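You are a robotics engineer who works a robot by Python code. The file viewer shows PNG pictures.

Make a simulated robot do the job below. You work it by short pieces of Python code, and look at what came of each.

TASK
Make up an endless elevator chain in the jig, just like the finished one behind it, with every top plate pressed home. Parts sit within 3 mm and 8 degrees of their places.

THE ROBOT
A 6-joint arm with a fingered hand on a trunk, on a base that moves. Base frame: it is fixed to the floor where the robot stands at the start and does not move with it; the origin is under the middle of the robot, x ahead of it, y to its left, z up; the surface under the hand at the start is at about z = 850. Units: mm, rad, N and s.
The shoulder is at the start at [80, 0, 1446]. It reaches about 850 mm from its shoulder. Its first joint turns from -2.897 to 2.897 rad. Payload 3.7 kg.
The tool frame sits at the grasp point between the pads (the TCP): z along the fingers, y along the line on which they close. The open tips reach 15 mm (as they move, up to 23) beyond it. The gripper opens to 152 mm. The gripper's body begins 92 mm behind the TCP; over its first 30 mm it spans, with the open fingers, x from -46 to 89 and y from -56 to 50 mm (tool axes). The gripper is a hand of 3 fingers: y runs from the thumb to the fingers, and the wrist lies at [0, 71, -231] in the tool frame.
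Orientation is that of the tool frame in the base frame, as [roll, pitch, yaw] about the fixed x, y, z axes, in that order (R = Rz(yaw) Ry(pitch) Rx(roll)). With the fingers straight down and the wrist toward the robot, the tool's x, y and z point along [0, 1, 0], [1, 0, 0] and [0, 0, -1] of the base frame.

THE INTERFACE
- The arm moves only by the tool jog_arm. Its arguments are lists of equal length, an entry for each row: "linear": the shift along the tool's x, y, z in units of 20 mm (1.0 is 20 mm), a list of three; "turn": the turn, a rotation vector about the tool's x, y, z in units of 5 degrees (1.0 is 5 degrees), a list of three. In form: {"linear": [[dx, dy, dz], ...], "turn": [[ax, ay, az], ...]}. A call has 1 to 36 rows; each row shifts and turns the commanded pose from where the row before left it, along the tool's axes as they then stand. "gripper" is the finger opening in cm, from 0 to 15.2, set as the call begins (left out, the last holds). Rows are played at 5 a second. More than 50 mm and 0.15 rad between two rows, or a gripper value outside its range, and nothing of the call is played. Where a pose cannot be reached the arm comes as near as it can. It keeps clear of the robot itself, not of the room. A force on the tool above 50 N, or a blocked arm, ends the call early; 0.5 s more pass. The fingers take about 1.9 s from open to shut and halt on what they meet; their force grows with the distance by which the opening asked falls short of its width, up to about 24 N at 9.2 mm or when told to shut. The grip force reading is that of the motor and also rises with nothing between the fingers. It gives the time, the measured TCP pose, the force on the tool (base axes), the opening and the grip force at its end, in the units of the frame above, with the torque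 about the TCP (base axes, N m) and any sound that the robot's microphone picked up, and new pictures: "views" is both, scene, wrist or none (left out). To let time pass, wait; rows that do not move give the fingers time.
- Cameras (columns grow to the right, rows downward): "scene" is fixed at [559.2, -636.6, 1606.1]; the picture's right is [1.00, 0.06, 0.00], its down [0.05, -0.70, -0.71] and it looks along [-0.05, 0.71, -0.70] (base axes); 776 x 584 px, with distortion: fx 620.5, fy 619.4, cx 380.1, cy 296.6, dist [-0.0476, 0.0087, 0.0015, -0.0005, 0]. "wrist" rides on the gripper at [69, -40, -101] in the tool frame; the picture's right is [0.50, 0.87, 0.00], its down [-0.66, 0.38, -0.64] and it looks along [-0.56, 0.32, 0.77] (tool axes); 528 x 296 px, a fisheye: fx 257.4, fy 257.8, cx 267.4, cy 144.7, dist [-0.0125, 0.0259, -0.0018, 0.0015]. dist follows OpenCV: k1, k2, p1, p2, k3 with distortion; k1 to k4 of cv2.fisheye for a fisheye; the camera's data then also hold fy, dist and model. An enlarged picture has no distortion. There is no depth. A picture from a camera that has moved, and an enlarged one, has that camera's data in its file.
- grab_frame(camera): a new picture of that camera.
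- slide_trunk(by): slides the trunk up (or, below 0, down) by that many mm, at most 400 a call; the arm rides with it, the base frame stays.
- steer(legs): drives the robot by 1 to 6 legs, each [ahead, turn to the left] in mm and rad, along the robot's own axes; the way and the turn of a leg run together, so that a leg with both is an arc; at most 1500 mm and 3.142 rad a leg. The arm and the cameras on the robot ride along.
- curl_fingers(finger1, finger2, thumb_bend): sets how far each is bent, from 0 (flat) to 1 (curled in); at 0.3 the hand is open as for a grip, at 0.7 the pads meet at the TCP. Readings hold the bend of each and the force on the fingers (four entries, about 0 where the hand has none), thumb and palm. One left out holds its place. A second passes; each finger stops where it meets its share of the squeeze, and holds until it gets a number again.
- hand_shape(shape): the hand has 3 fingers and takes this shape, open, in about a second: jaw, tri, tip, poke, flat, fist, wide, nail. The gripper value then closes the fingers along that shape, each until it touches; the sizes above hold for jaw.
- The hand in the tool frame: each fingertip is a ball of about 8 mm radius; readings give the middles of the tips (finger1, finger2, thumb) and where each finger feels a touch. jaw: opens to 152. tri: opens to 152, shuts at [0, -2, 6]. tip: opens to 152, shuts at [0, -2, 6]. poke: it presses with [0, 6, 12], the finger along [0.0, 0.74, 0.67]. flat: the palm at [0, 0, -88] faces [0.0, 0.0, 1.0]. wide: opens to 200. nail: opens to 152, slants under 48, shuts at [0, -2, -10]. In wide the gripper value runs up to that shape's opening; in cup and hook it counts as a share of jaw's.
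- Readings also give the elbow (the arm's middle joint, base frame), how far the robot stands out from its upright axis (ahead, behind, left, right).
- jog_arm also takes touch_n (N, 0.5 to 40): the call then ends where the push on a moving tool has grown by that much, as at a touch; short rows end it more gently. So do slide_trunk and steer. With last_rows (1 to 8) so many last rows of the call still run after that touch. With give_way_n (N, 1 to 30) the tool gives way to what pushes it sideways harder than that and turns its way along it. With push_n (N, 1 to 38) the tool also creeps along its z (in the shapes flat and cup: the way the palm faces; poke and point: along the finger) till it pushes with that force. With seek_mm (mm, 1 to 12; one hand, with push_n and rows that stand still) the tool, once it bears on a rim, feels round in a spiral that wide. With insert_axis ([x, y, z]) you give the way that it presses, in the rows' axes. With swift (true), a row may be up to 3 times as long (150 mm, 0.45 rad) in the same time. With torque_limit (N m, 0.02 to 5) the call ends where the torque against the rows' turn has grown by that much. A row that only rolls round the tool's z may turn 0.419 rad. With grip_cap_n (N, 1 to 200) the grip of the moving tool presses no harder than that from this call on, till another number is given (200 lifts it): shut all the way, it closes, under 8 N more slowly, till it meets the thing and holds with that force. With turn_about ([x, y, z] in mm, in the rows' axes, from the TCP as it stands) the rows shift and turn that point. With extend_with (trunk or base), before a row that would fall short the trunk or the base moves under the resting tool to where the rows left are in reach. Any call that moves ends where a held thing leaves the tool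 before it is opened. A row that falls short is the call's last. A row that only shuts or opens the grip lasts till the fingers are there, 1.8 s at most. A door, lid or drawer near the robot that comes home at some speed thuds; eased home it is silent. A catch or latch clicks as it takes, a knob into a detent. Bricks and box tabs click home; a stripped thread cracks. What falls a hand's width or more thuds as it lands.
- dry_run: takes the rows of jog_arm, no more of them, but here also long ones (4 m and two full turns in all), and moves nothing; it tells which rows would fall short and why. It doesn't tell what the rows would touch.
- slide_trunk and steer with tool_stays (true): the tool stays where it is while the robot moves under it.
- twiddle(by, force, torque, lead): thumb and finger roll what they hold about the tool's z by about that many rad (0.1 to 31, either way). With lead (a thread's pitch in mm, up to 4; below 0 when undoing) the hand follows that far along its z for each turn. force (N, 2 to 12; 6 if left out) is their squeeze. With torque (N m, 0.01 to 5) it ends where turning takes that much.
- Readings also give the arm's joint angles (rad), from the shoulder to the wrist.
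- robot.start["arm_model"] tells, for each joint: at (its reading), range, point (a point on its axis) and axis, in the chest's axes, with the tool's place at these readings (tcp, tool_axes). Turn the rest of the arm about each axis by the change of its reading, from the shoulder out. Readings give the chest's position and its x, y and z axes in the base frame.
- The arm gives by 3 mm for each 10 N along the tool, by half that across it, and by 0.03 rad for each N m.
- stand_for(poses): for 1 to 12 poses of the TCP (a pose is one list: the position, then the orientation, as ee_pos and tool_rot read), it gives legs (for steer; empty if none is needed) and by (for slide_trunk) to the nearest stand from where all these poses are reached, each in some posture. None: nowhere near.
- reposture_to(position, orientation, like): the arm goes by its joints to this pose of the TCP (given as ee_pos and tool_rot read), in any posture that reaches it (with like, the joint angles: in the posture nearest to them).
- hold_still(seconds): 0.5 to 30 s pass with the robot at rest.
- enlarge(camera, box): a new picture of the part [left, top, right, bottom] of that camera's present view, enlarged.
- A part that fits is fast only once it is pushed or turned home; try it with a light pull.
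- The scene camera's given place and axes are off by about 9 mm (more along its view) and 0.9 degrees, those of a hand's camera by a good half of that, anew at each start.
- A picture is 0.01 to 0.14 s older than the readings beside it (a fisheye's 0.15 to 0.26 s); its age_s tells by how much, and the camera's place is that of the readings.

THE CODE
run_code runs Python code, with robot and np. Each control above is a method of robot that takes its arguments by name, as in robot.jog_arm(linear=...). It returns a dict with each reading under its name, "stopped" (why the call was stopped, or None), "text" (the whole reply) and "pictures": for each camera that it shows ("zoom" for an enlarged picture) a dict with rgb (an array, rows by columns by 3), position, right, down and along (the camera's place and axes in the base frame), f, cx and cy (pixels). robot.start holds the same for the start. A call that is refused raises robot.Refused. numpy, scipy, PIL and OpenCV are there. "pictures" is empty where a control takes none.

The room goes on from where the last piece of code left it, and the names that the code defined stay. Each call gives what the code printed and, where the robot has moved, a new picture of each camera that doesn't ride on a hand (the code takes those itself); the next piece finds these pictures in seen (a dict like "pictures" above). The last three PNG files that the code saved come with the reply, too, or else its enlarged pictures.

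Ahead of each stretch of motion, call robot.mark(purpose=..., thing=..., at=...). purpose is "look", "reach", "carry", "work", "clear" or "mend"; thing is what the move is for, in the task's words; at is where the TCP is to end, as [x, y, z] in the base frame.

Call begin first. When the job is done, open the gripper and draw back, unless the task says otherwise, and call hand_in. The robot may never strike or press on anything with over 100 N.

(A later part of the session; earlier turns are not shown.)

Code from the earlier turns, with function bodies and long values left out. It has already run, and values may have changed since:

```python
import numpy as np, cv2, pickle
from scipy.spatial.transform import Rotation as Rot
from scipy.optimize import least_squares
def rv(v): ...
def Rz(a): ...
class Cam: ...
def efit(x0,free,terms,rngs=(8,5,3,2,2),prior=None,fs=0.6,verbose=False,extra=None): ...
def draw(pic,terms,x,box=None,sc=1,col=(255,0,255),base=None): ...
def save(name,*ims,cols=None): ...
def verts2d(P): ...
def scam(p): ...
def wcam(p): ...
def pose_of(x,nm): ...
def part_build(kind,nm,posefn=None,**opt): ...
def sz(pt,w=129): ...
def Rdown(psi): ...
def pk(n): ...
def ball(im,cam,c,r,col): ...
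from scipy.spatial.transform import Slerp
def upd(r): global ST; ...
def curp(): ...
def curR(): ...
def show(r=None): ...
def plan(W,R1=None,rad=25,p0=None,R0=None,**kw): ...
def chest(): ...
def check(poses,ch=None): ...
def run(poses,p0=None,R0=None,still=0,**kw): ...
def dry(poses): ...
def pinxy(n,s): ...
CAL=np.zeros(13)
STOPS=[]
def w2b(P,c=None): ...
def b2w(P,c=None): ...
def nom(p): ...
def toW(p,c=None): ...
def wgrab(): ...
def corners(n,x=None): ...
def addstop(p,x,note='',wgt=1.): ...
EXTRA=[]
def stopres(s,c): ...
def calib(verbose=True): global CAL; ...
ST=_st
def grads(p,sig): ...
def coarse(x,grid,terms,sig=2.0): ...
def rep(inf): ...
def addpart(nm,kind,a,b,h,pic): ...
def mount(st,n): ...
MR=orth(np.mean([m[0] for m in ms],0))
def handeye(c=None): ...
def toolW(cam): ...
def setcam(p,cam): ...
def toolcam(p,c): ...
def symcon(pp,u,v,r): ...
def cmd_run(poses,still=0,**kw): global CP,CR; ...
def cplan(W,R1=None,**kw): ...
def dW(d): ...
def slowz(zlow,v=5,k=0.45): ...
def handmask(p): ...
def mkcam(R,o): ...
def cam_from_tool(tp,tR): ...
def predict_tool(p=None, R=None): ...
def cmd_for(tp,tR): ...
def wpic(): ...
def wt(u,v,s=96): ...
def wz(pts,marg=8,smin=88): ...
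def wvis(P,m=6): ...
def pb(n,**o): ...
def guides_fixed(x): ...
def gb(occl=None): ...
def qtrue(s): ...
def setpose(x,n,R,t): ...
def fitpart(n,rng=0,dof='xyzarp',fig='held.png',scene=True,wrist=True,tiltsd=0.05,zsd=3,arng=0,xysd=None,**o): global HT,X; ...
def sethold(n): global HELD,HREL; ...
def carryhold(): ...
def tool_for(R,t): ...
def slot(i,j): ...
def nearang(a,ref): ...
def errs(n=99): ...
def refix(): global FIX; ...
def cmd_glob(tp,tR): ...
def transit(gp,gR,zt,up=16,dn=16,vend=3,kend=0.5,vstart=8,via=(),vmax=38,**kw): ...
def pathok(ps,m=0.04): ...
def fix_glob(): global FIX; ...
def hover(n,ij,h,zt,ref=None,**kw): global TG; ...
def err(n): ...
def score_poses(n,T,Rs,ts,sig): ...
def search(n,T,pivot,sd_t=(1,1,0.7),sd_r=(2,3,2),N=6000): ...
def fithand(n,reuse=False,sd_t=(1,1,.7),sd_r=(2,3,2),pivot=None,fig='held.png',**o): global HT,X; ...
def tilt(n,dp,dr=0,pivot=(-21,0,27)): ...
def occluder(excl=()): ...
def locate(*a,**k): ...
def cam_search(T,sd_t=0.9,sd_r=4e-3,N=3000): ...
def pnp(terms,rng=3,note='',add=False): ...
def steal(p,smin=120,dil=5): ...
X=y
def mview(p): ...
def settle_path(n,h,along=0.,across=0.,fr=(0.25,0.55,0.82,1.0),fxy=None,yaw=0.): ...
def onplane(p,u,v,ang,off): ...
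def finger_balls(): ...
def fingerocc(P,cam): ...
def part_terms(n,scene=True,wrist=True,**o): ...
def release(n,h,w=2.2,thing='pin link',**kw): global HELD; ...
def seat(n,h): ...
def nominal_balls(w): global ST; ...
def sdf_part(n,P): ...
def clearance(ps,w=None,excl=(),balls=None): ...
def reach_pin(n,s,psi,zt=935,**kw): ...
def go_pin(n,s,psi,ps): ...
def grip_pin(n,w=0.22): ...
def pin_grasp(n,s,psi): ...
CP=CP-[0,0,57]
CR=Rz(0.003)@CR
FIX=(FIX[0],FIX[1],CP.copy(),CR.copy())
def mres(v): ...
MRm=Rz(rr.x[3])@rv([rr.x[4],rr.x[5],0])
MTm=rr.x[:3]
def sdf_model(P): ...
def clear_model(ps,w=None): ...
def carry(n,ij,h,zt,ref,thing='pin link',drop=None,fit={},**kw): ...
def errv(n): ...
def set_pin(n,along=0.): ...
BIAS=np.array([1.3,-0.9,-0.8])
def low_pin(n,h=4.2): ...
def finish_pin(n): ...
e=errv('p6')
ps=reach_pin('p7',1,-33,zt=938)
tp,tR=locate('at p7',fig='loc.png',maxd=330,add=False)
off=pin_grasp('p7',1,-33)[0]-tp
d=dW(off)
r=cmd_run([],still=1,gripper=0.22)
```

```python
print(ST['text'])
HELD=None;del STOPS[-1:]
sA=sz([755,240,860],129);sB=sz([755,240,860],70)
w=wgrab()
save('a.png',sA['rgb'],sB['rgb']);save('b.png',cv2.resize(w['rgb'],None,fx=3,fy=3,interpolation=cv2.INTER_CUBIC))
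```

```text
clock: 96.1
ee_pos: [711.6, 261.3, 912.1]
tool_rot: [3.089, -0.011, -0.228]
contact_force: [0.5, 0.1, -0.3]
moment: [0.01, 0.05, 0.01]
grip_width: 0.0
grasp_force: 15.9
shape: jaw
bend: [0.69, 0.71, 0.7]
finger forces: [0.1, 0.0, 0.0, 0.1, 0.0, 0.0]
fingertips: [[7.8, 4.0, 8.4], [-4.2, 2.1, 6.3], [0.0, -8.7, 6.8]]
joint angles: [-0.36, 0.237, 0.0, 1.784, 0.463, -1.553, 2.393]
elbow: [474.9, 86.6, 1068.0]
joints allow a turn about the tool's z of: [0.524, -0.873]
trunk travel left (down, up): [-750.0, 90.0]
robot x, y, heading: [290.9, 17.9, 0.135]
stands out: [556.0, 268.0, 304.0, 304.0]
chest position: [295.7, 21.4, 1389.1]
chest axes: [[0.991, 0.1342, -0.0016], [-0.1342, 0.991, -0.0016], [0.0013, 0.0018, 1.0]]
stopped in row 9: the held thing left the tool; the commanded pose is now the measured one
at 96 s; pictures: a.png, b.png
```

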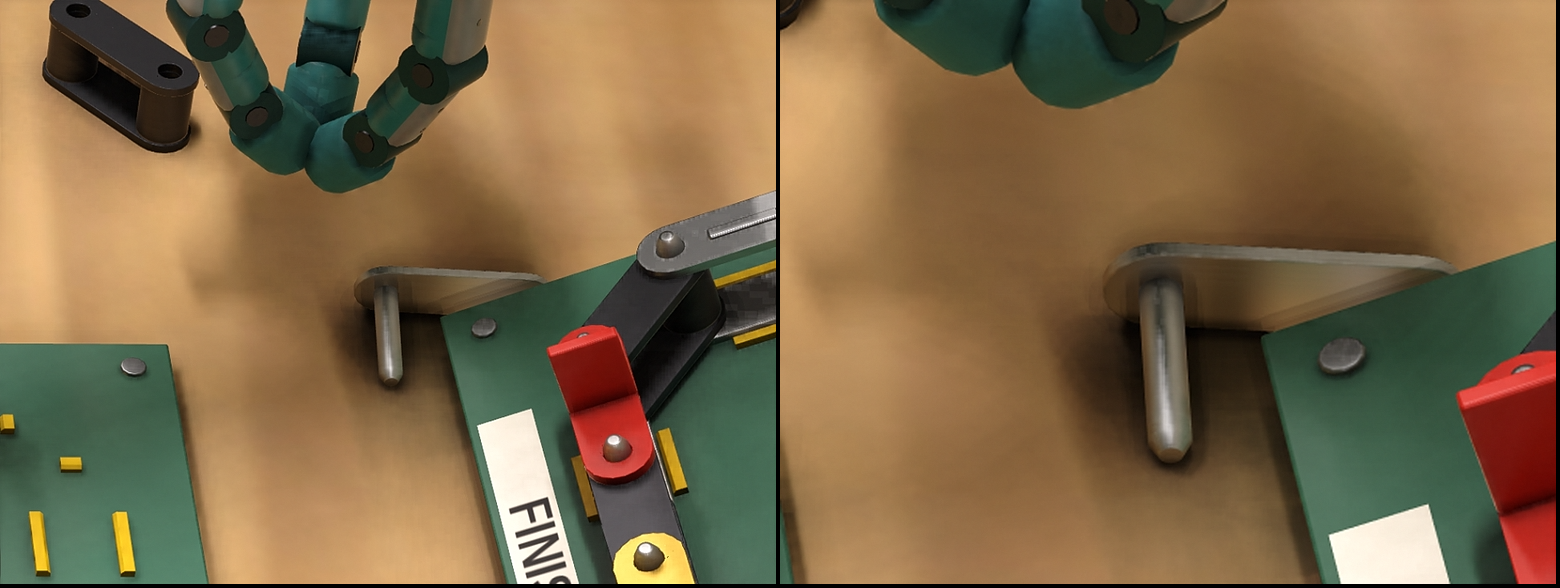

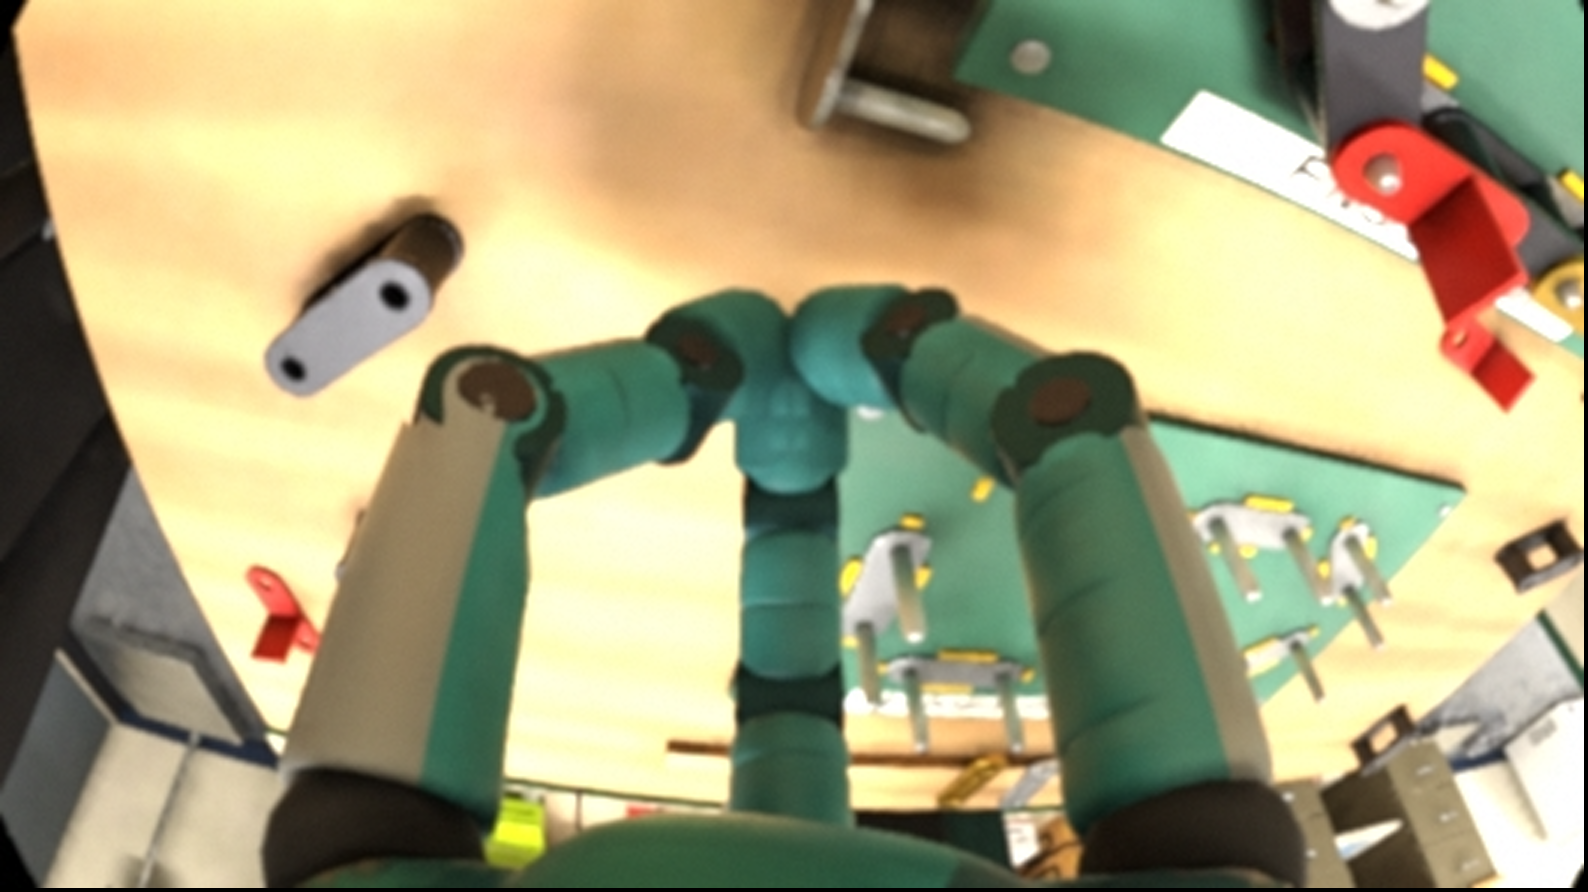

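```python
CP=curp()-[2.3,-1.0,-0.5];CR=curR();fix_glob()
c=scam(sB)(X);tipP=c.bp(1170-780,454,X['tz']+2.8);print(tipP)
X['p7a']=np.radians(1);X['p7r']=np.radians(100.8);X['p7p']=0;X['p7z']=X['tz']+9.9
R=Rz(X['p7a'])@rv([X['p7r'],0,0]);t_=tipP-R@[-X['P']/2,0,38];X['p7x'],X['p7y']=t_[:2]
def model_occl(P,cam):
    d=cam.o-P;d/=np.linalg.norm(d,axis=1)[:,None]
    return np.any([sdf_board(P+d*s)<0.8 for s in np.arange(1,70,2.)],axis=0)
def sdf_board(P):
    q=np.abs((P-MTm)@MRm-[-3,0,-4])-[88,151,4];return np.linalg.norm(np.maximum(q,0),axis=1)+np.minimum(q.max(1),0)
T=[(sA,scam(sA),part_build('pin','p7',occl=model_occl))]
y=coarse(X,{'p7x':np.arange(-2,2.1,.5),'p7y':np.arange(-3,3.1,.5),'p7a':np.radians(np.arange(-6,6.1,1))},T,1.5)
y,inf=efit(y,pk('p7'),T,rngs=(3,2,2));rep(inf);X=y
print([round(X['p7'+k],1) for k in 'xyz'],np.degrees(X['p7a']))
R,t_=pose_of(X,'p7');print('pin tips',np.array([[-21,0,38],[21,0,38]])@R.T+t_)
print('board corner',np.array([[-91,151,0],[-91,151,-8],[-60,151,-8]])@MRm.T+MTm,'seen',scam(sA)(X).bp(441,317,867))
save('a.png',draw(sA,T,X,[320,230,600,420],4))
tp,tR=locate('after drop',excl=['p7'],rng=4,fig='loc.png',add=False,maxd=300)
print('reading-true',curp()-w2b(tp))
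```

```text
[754.18 211.53 850.54]
  fit n 78 inl 0.97 med 0.24 [0.24]
[np.float64(775.1), np.float64(248.4), np.float64(857.6)] -0.07801357192774841
pin tips [[754.09 211.07 850.52]
 [796.09 211.01 850.52]]
board corner [[766.69 223.63 867.12]
 [770.07 223.86 859.88]
 [798.09 225.8  873.  ]] seen [767.69 223.37 867.  ]
  fit n 586 inl 0.68 med 0.67 [0.55, 0.67, None, 0.85, 0.93, 0.84, None, 0.48, None, None, 0.64, 0.63, 0.41, 1.19]
  tool in W [724.44 256.39 914.48] [175.75  -1.07 -13.01] vs predicted [-0.68 -4.82  1.56] [-22.23  -1.77  15.76]
reading-true [ 1.6   4.68 -1.24]
at 96 s; pictures: a.png, loc.png
```

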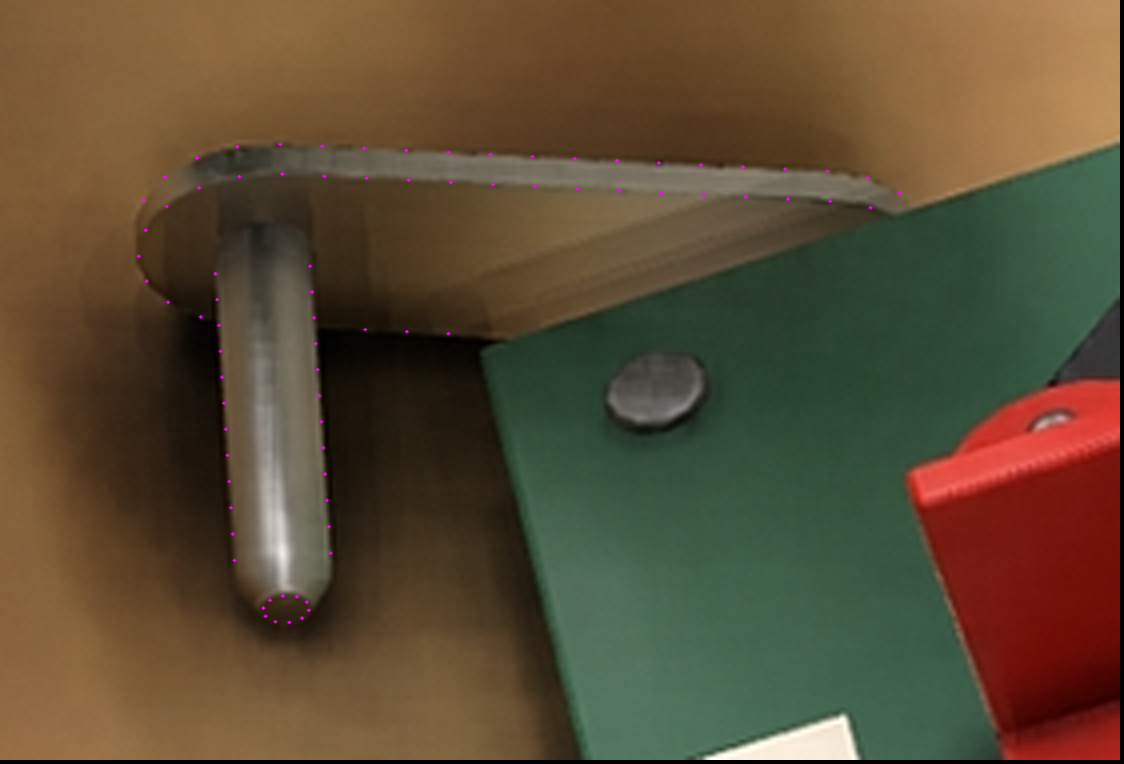

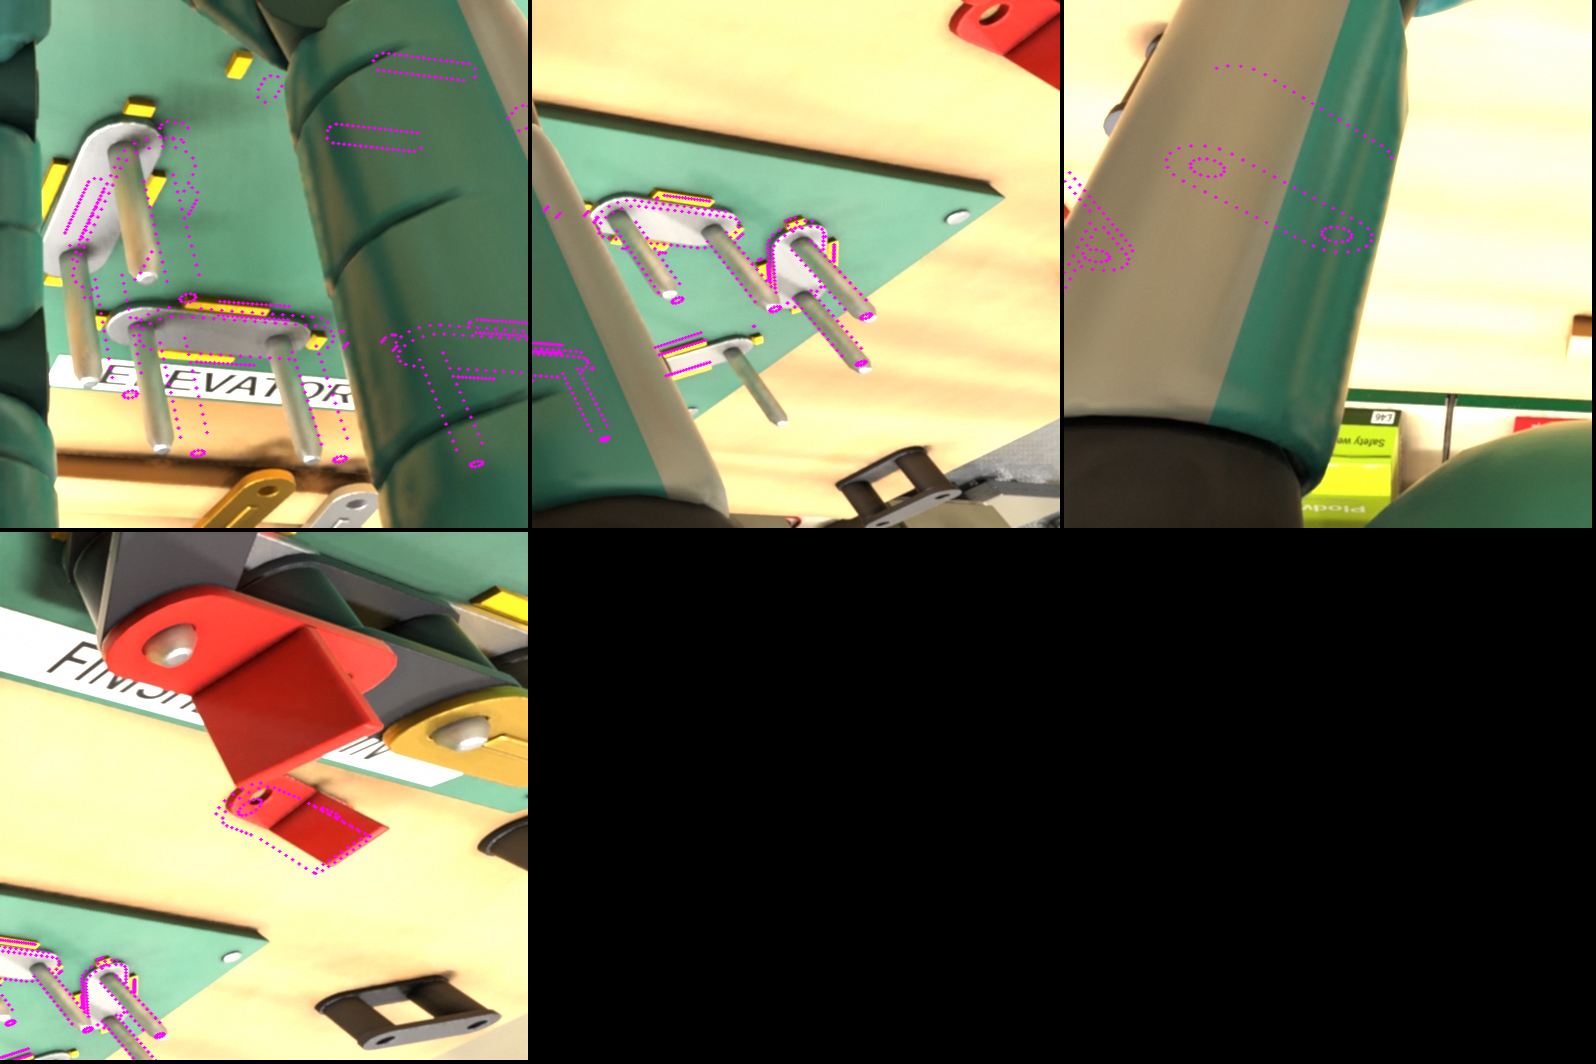

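```python
robot.mark(purpose='mend',thing='fallen pin link',at=w2b([775,247,880]).tolist())
r=upd(robot.hand_shape(shape='poke'));show(r);print(r['fingertips'],r['bend'])
CP=curp()-[2.3,-1.0,-0.5];CR=curR();fix_glob()
tp,tR=locate('after drop',excl=['p7'],rng=4,fig=None,add=False,maxd=300)
print('reading-true',curp()-w2b(tp))
w=wgrab();s=sz(tp+[0,0,10],129)
save('a.png',cv2.resize(w['rgb'],None,fx=2,fy=2,interpolation=cv2.INTER_CUBIC),s['rgb'])
```

```text
t97.7 pos [711.9, 260.6, 915.3] rot [177.04  -0.69 -13.12] F [-0.6, -0.3, 0.6] M [-0.04, 0.03, 0.01] w 0.0 gf 0.1 ff [0.0, 0.0, 0.0, 0.0, 0.0, 0.0] stop None
[[16.0, 9.4, -31.3], [-15.7, 9.4, -31.3], [-0.1, 1.7, 5.9]] [0.78, 0.78, 0.93]
  fit n 774 inl 0.87 med 0.26 [0.19, 0.53, None, 0.68, 0.29, 0.25, None, 0.33, None, None, 0.23, 0.15, 0.19, 0.26]
  tool in W [725.06 260.34 914.47] [177.12  -0.74 -13.88] vs predicted [-0.34 -0.15 -1.68] [ 1.55 -0.55  1.85]
reading-true [1.34 0.05 1.96]
at 98 s; pictures: scene, a.png
```

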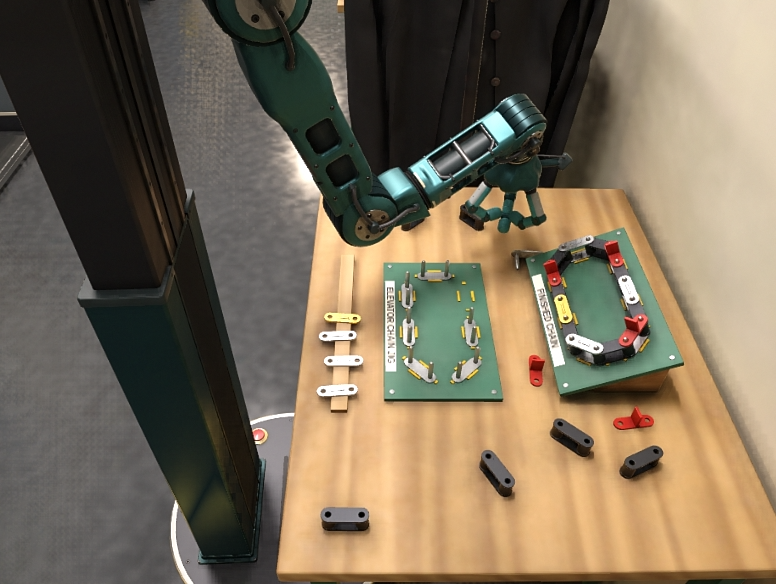

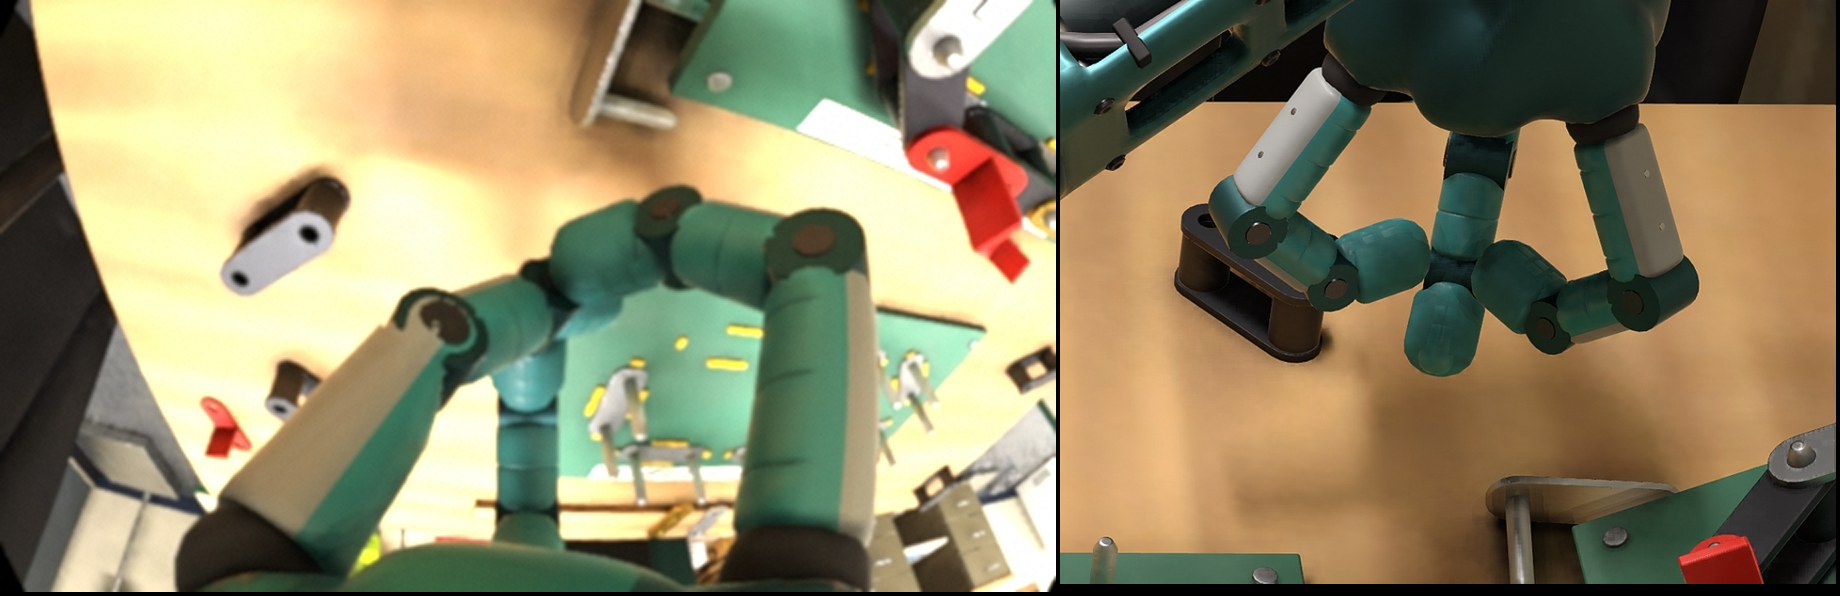

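```python
CP=CP+[-0.3,-0.15,-1.0];fix_glob()
def poke_balls():
    out=[]
    for ang in(30,150):
        e=np.array([np.cos(np.radians(ang)),np.sin(np.radians(ang)),0]);z=np.array([0,0,1.])
        J=[e*18-z*31,e*40-z*24,e*66-z*45,e*40-z*92]
        for a,b in zip(J,J[1:]): out+=[(a+(b-a)*s,12) for s in np.linspace(0,1,6)]
    J=np.array([[0,1.7,5.9],[0,-14,-8],[0,-36,-38],[0,-40,-92]])
    for a,b in zip(J,J[1:]): out+=[(a+(b-a)*s,8.5) for s in np.linspace(0,1,6)]
    return np.array([o[0] for o in out]),np.array([o[1] for o in out])
_finger_balls=finger_balls
def finger_balls(): return poke_balls() if ST['shape']=='poke' and ST['fingertips'][0][2]<-15 else _finger_balls()
TIP=np.array([-0.1,1.7,5.9]);RP=Rdown(np.radians(5))@rv([np.radians(-12),0,0])
def tipcmd(b,glob=False):
    return (cmd_glob if glob else cmd_for)(np.array(b)-RP@TIP,RP)
b0=np.array([773.5,244.8,X['tz']+31.5]);gp,gR=tipcmd(b0,True)
ps=cplan([np.r_[gp[:2],CP[2]],gp],gR,rad=[(30,22)],vmax=16,acc=6,vz=lambda P:3+0.5*(P[:,2]-gp[2]));print(check(ps));pathok(ps);clearance(ps);clear_model(ps)
for b in ([733,245,X['tz']+27],[733,263,X['tz']+19]):
    q=[tipcmd(b,True)];print(check(q));clearance(q,excl=['p7'])
r=cmd_run(ps,still=2);fix_glob()
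tp,tR=locate('over edge',excl=['p7'],add=False,maxd=300);print('tip',tp+tR@ST['fingertips'][2]-[0,0,X['tz']])
s=sz([770,240,865],100);im=s['rgb'].copy();ball(im,scam(s)(X),tp+tR@TIP,8,(255,0,255))
p=wz(np.r_[corners('p7'),[tp]],marg=10);i2=p['rgb'].copy();ball(i2,Cam(p),tp+tR@TIP,8,(255,0,255))
save('a.png',im,draw(p,[(p,wcam(p),part_build('pin','p7'))],X,base=i2))
```

```text
rows 8 margins [2.5  1.4  0.79 2.39 0.32 0.62] elbow x 191 maxdq 0.11
 clearance: [('p7', (3.9, 8, 'hand')), ('b6', (68.4, 1, 'hand')), ('p1', (90.0, 1, 'hand'))]
 model clearance 11 at row 7
rows 1 margins [2.48 1.47 1.01 2.42 0.35 0.93] elbow x 209 maxdq 0.00
 clearance: [('b6', (50.2, 1, 'hand')), ('p1', (65.3, 1, 'hand'))]
rows 1 margins [2.44 1.49 1.07 2.43 0.4  0.91] elbow x 214 maxdq 0.00
 clearance: [('b6', (36.6, 1, 'hand')), ('p1', (73.6, 1, 'hand'))]
t99.9 pos [758.4, 249.5, 884.8] rot [168.16   0.17   5.96] F [-1.0, -0.5, -0.1] M [-0.01, -0.02, 0.0] w 0.0 gf 0.1 ff [0.0, 0.0, 0.0, 0.0, 0.0, 0.0] stop None
   reading-cmd [ 1.18 -0.16  0.21]
  fit n 1015 inl 0.94 med 0.26 [0.15, None, 0.36, 0.31, 0.15, 0.43, None, 0.71, 0.19, 0.2, 0.38, 0.15, 0.27, 0.4]
  tool in W [773.78 247.99 884.31] [168.12   0.1    5.12] vs predicted [ 0.43  0.3  -0.35] [2.   2.   2.08]
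tip [773.88 246.8   30.89]
at 100 s; pictures: scene, a.png
```

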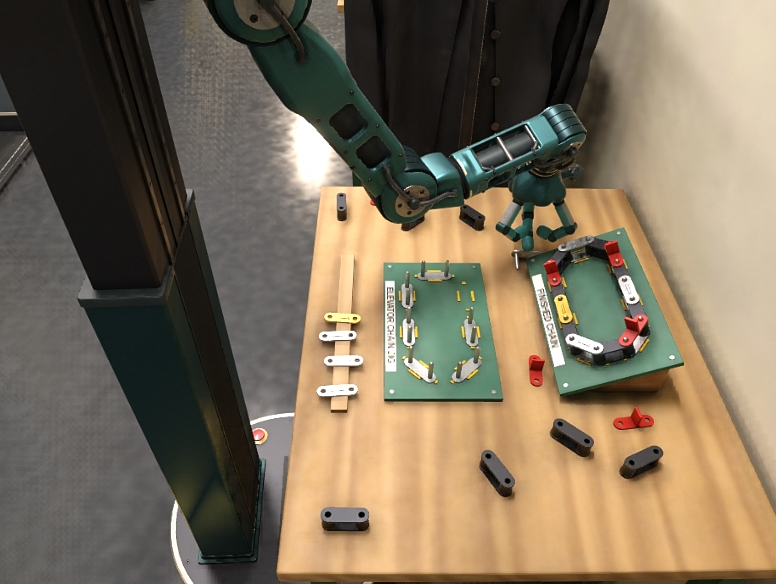

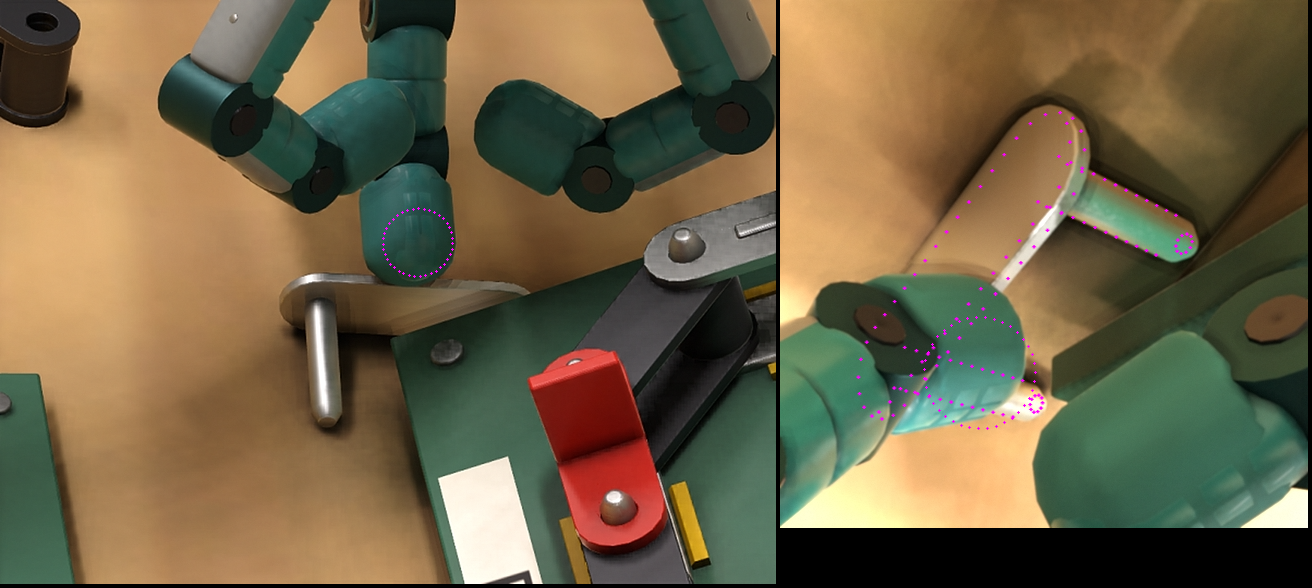

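```python
print(ST['fingertips'])
c=scam(s)(X)
def mirror(uv1,uv2):
    # unknown: point (x,y,z) and its mirror, plus a shift of the hand along tool x
    def res(v): return np.r_[c.proj(tp+tR@[v[3]-v[0],v[1],v[2]])[0]-uv1,c.proj(tp+tR@[v[3]+v[0],v[1],v[2]])[0]-uv2]
    return res
for nm,a,b,y0 in (('distal',(322,180),(596,180),28),('knee',(244,119),(731,117),41)):
    f=mirror(np.array(a),np.array(b));r_=least_squares(lambda v:np.r_[f(v),(v[1]-y0)*2],[30,y0,-30,0]);print(nm,r_.x,r_.fun)
for uv,yy in (((407,215),-2),((406,95),-22),((409,30),-33)):
    d=c.ray(*uv);o_=tR.T@(c.o-tp);d_=tR.T@d;print('thumb axis',o_+d_*(yy-o_[1])/d_[1])
```

```text
[[16.3, 10.9, -33.2], [-16.2, 10.3, -33.3], [0.0, 0.0, 5.8]]
distal [ 31.48  28.   -24.29  -0.51] [ 0.01  1.04 -0.01 -1.04 -0.  ]
knee [ 54.78  41.   -46.62  -0.18] [ 0.01  0.79 -0.01 -0.79  0.  ]
thumb axis [-2.49 -2.    0.61]
thumb axis [ -1.15 -22.   -20.96]
thumb axis [  0.46 -33.   -32.67]
at 100 s; pictures: none, as the robot has not moved
```

```python
TIP=np.array([0,0,5.8])
gp,gR=tipcmd([774.5,245.0,X['tz']+26.2]);d=gp-CP;print(d)
r=cmd_run([(CP+d*np.array([g,g,f]),CR) for g,f in((.6,.3),(1,.6),(1,.85),(1,1))],still=2);print(r['fingertips'],r.get('touch'),r.get('mean force'))
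def look7(w=100,at=None):
    s=sz(at if at is not None else pose_of(X,'p7')[1]+[0,0,5],w);return s
s=look7();save('a.png',draw(s,[(s,scam(s),part_build('pin','p7',occl=model_occl))],X))
```

```text
[ 0.63 -1.76 -4.65]
t101.3 pos [759.5, 248.0, 881.5] rot [168.16   0.06   5.96] F [-0.4, 0.2, 4.7] M [-0.01, -0.01, 0.03] w 0.0 gf 0.1 ff [0.0, 0.0, 0.0, 0.0, 3.9, 0.0] stop None
   reading-cmd [1.65 0.1  1.56]
[[16.3, 10.9, -33.2], [-16.2, 10.3, -33.3], [0.0, 2.4, 5.4]] [None, None, [1.2, -0.6, 12.7]] [-0.55, 0.06, 3.65]
at 101 s; pictures: scene, a.png
```

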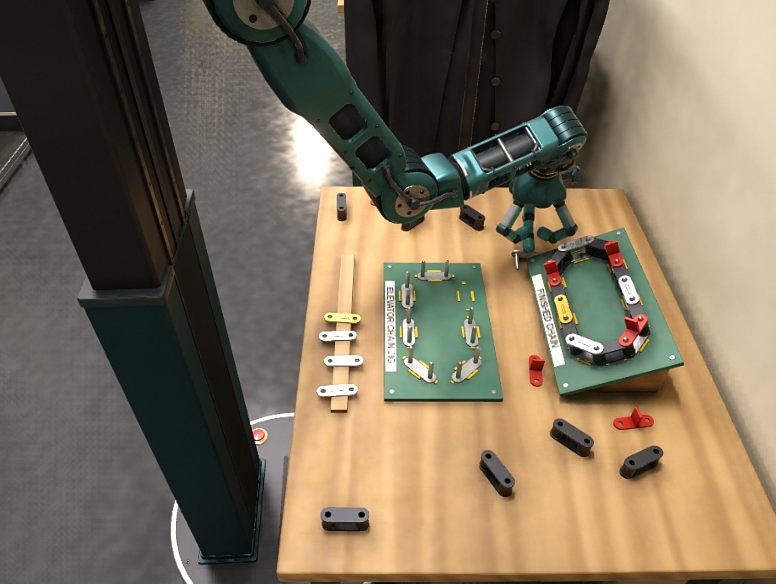

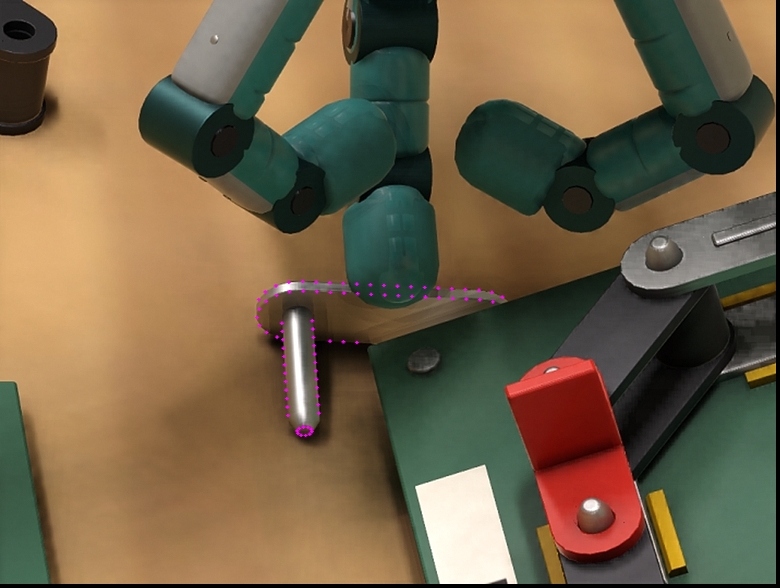

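```python
def fit7(dx=0,dy=0,dr=0,free='xya',grid=None,show=True):
    global X
    X['p7x']+=dx;X['p7y']+=dy
    s=look7(129);s['mask']=steal(s)
    T=[(s,scam(s),part_build('pin','p7',occl=model_occl))]
    y=coarse(X,grid or {'p7x':np.arange(-5,5.1,.6),'p7y':np.arange(-3,3.1,.6),'p7a':np.radians(np.arange(-12,12.1,1.5))},T,1.5)
    y,inf=efit(y,['p7'+k for k in free],T,rngs=(3,2,2));rep(inf);X=y
    print('  p7',[round(float(X['p7'+k]),1) for k in 'xyz'],'yaw %.1f roll %.1f'%(np.degrees(X['p7a']),np.degrees(X['p7r'])))
    save('a.png',draw(s,T,X,[188,130,588,430],2.5))
robot.mark(purpose='mend',thing='fallen pin link',at=(CP+[-42,0,0]).tolist())
r=cmd_run([(CP+dW([-x_,0,0]),CR) for x_ in(2,6,11,14)]);print(r['fingertips'][2],r.get('touch'))
fit7(dx=-12)
```

```text
t102.5 pos [746.7, 245.7, 882.3] rot [168.22  -0.23   5.9 ] F [0.9, -2.1, 5.5] M [0.01, -0.01, 0.02] w 0.0 gf 0.1 ff [0.0, 0.0, 0.0, 0.0, 4.7, 0.0] stop None
   reading-cmd [ 2.7  -1.99  2.35]
[0.2, 0.5, 6.2] [None, None, [0.0, -4.9, 12.8]]
  fit n 41 inl 0.68 med 0.44 [0.44]
  p7 [767.8, 250.6, 857.6] yaw 0.5 roll 100.8
at 103 s; pictures: scene, a.png
```

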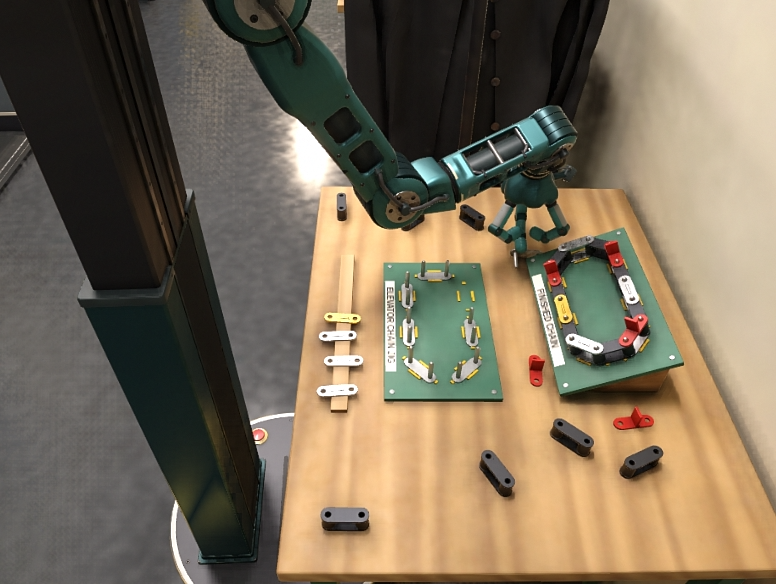

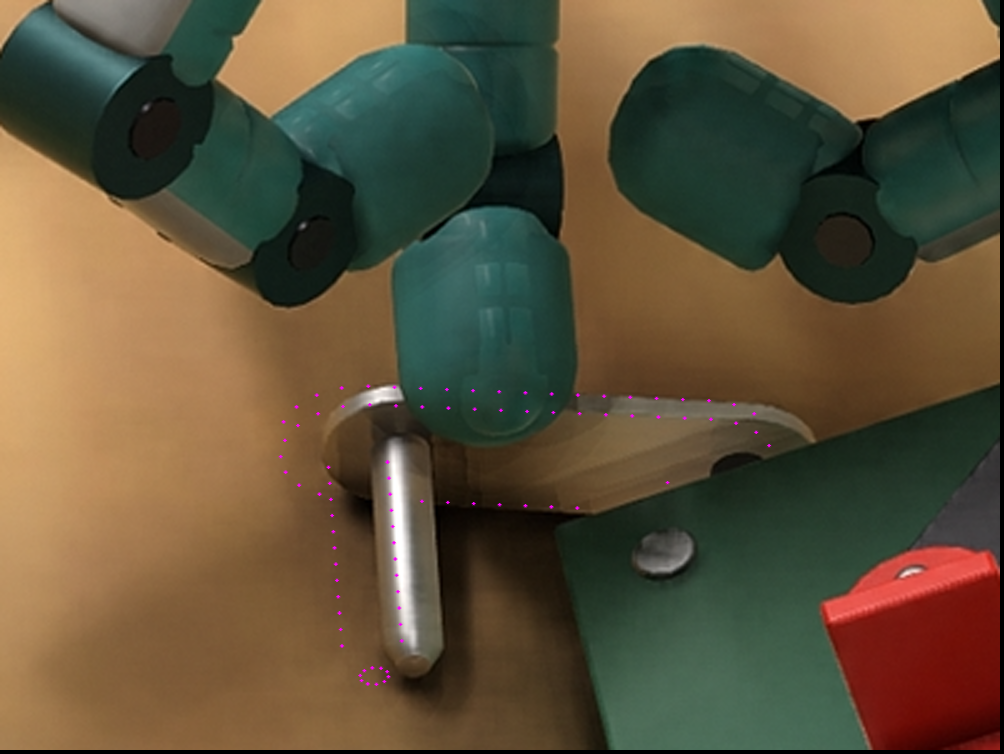

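```python
def lie_pose(x):
    r=x['p7r'];z=9.5*np.sin(r)-3*min(np.cos(r),0)
    return Rz(x['p7a'])@rv([r,0,0]),np.array([x['p7x'],x['p7y'],x['tz']+z])
def fit7(dx=0,dy=0,dr=0,grid=None,w=True):
    global X
    X['p7x']+=dx;X['p7y']+=dy;X['p7r']+=np.radians(dr)
    s=look7(129);s['mask']=steal(s);oc=lambda P,c:model_occl(P,c)|fingerocc(P,c)
    T=[(s,scam(s),part_build('pin','p7',posefn=lie_pose,occl=oc))]
    g=grid or {'p7x':np.arange(-2,2.1,.7),'p7y':np.arange(-3,3.1,.7),'p7a':np.radians(np.arange(-6,6.1,1.5)),'p7r':np.radians(np.arange(-12,1,2))}
    y=coarse(X,g,T,1.5)
    y,inf=efit(y,['p7'+k for k in 'xyar'],T,rngs=(3,2,2));rep(inf);X=y;X['p7z']=lie_pose(X)[1][2]
    print('  p7',[round(float(X['p7'+k]),1) for k in 'xyz'],'yaw %.1f roll %.1f'%(np.degrees(X['p7a']),np.degrees(X['p7r'])))
    ims=[draw(s,T,X,[188,130,588,430],2)]
    if w:
        p=wz(np.r_[corners('p7'),[FIX[0]]],marg=10);ims.append(draw(p,[(p,wcam(p),part_build('pin','p7',posefn=lie_pose,occl=oc))],X))
    save('a.png',*ims)
r=upd(robot.hold_still(seconds=0.5));show(r);print(r['fingertips'][2],r.get('touch'))
tp,tR=locate('drag',excl=['p7'],add=False,maxd=300,rng=4);print('tip',tp+tR@ST['fingertips'][2]-[0,0,X['tz']])
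fit7(dx=4.5)
```

```text
t103.1 pos [746.6, 245.4, 882.4] rot [168.22  -0.23   5.9 ] F [1.9, -1.3, 4.6] M [-0.01, 0.01, 0.0] w 0.0 gf 0.1 ff [0.0, 0.0, 0.0, 0.1, 5.1, 0.1] stop None
[0.2, 0.5, 6.2] [None, None, [0.1, -4.0, 12.7]]
  fit n 991 inl 0.94 med 0.25 [0.16, 0.41, 0.66, 0.4, 0.17, None, 0.41, None, 0.32, 0.18, 0.2, 0.39, 0.17, 0.22, 0.36]
  tool in W [760.96 245.05 882.61] [168.22  -0.34   4.98] vs predicted [ 0.56 -1.15  2.99] [ 2.31 -7.57 -2.45]
tip [761.34 243.32  28.9 ]
  fit n 71 inl 0.93 med 0.20 [0.2]
  p7 [773.1, 250.3, 857.6] yaw -0.6 roll 97.9
at 103 s; pictures: scene, a.png
```

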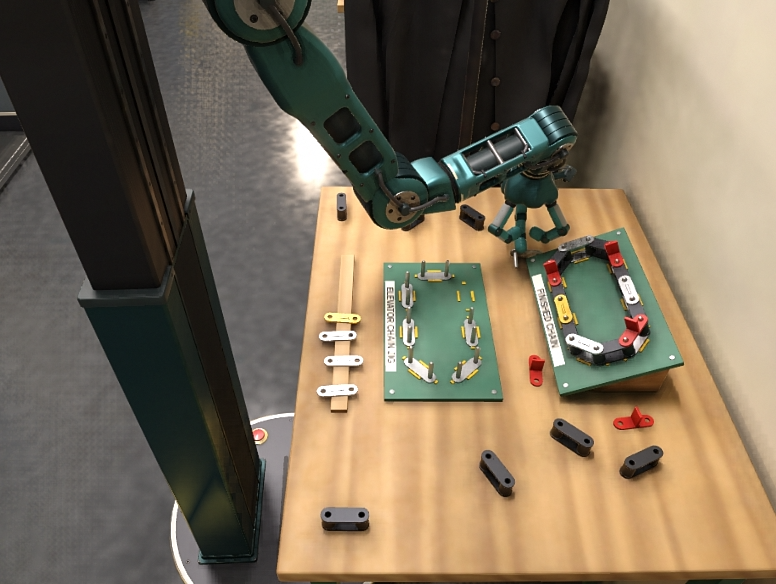

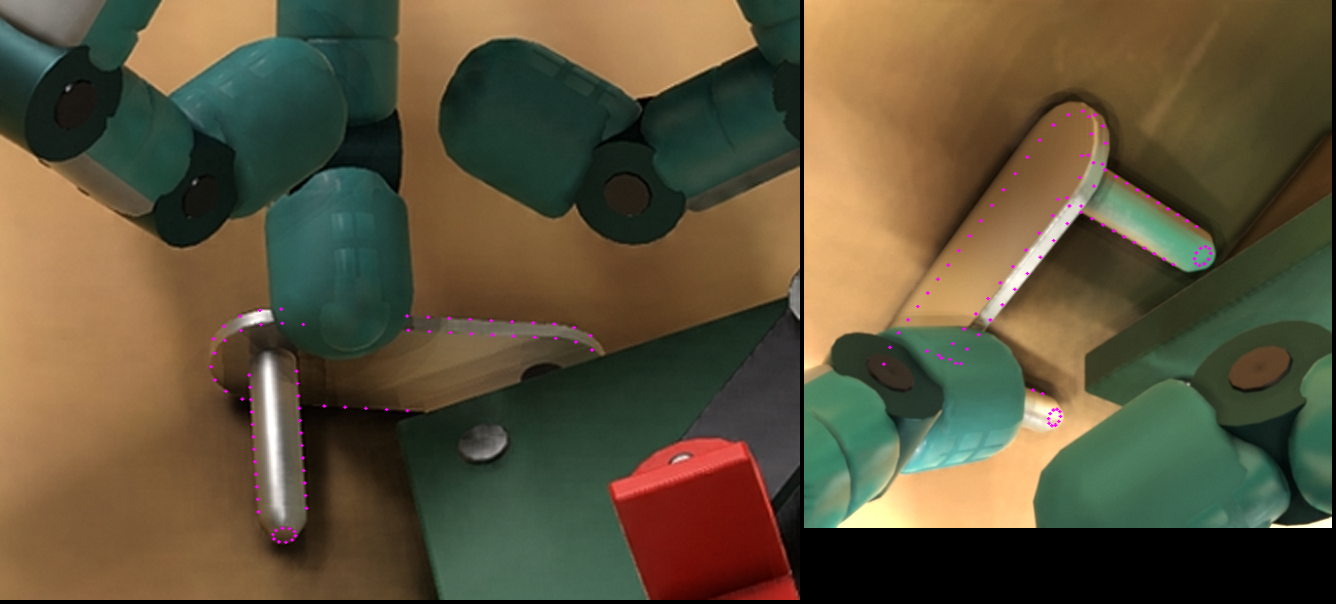

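```python
CAL[3:6]+=MR@np.array([0,0,-2.5]);CAL[11]+=2.47
del EXTRA[4:]
_z0=handeye()[1][2];EXTRA.append(lambda c:[(handeye(c)[1][2]-_z0)/0.5])
fix_glob();FIX=(FIX[0]+[0.4,0.1,-0.2],)+FIX[1:]
print('free pose of tip',FIX[0]+FIX[1]@[0,0,5.8]-[0,0,X['tz']])
RP0=RP;RP=Rdown(np.radians(14))@rv([np.radians(-5),0,0]);tz=X['tz']
way=[[762,241.5,27.5],[766,238.5,29],[772,237,28.5],[776,236.6,26],[777,236.5,23.6]]
sl=Slerp([0,1],Rot.from_matrix([RP0,RP]));ps=[]
for b,f in zip(way,(0.05,0.35,0.7,0.95,1)):
    R=sl(f).as_matrix();ps.append(cmd_for(np.array(b)+[0,0,tz]-R@TIP,R))
print(check(ps));clearance(ps)
Cc,rr=poke_balls()
for p_,R in ps: 
    P=b2w(p_+BIAS)+Cc@R.T;print((sdf_model(P)-rr).min().round(1),(sdf_model(P)-rr).argmin(),end='; ')
```

```text
free pose of tip [760.47 244.79  23.86]
rows 5 margins [2.53 1.54 1.1  2.25 0.31 0.99] elbow x 232 maxdq 0.08
 clearance: [('p7', (-0.6, 1, 'hand')), ('b6', (69.5, 1, 'hand'))]
9.0 36; 6.0 36; 2.9 36; 1.1 36; -0.9 5;
at 103 s; pictures: none, as the robot has not moved
```

```python
def sdf_model(P):
    L=(P-MTm)@MRm;V=verts2d(X['P'])
    def box(c,h): q=np.abs(L-c)-h;return np.linalg.norm(np.maximum(q,0),axis=1)+np.minimum(q.max(1),0)
    def prism(dxy,z1): dz=L[:,2]-z1;return np.where((dxy>0)&(dz>0),np.hypot(dxy,dz),np.maximum(dxy,dz))
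    d=box([-3,0,-40],[88.5,151.5,40.5])
    for i in range(14):
        a,b=V[i],V[(i+1)%14];t=np.clip((L[:,:2]-a)@(b-a)/((b-a)@(b-a)),0,1)
        d=np.minimum(d,prism(np.linalg.norm(L[:,:2]-a-np.outer(t,b-a),axis=1)-9.5,33))
        d=np.minimum(d,prism(np.linalg.norm(L[:,:2]-a,axis=1)-3.6,38))
        if i in(0,6,10): d=np.minimum(d,prism(np.linalg.norm(L[:,:2]-(a+b)/2,axis=1)-10,56.5))
    return d
for p_,R in ps: 
    P=b2w(p_+BIAS)+Cc@R.T;print((sdf_model(P)-rr).min().round(1),(sdf_model(P)-rr).argmin(),end='; ')
```

```text
9.7 36; 6.7 36; 3.5 36; 1.7 36; -0.4 5;
at 103 s; pictures: none, as the robot has not moved
```

```python
RP=Rdown(np.radians(21))@rv([np.radians(-8),0,0])
way=[[762,242,27.5],[766,239.5,29],[771,238.2,28.5],[775,237.6,26.2],[776,237.5,24.0]]
sl=Slerp([0,1],Rot.from_matrix([RP0,RP]));ps=[]
for b,f in zip(way,(0.1,0.4,0.72,0.95,1)):
    R=sl(f).as_matrix();ps.append(cmd_for(np.array(b)+[0,0,tz]-R@TIP,R))
print(check(ps));d=[(sdf_model(b2w(p_+BIAS)+Cc@R.T)-rr).min().round(1) for p_,R in ps];print(d)
assert min(d)>1.5
robot.mark(purpose='mend',thing='fallen pin link',at=ps[-1][0].tolist())
r=cmd_run(ps,still=2);print(r['fingertips'][2],r.get('touch'))
tp,tR=locate('behind edge',excl=['p7'],add=False,maxd=300);print('tip',tp+tR@ST['fingertips'][2]-[0,0,X['tz']])
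fit7(dr=3)
```

```text
rows 5 margins [2.53 1.54 1.11 2.29 0.26 1.  ] elbow x 233 maxdq 0.10
[np.float64(10.1), np.float64(7.6), np.float64(4.9), np.float64(2.9), np.float64(2.5)]
t104.7 pos [761.7, 238.9, 879.8] rot [172.     0.17  21.89] F [0.3, 0.8, -0.3] M [-0.01, 0.03, -0.02] w 0.0 gf 0.0 ff [0.0, 0.0, 0.1, 0.0, 0.1, 0.1] stop None
   reading-cmd [ 2.39 -1.35 -0.35]
[-0.2, -0.5, 7.2] None
  fit n 605 inl 0.93 med 0.25 [0.13, 0.33, None, 0.66, 0.19, 0.29, 0.17, 0.27, 0.42, 0.28]
  tool in W [775.93 237.97 877.55] [171.96   0.    20.85] vs predicted [ 0.22 -0.29  0.06] [-0.71 -0.22 -2.57]
tip [775.93 237.42  22.61]
  fit n 42 inl 0.90 med 0.24 [0.24]
  p7 [774.3, 250.3, 857.2] yaw -3.3 roll 89.7
at 105 s; pictures: scene, a.png
```

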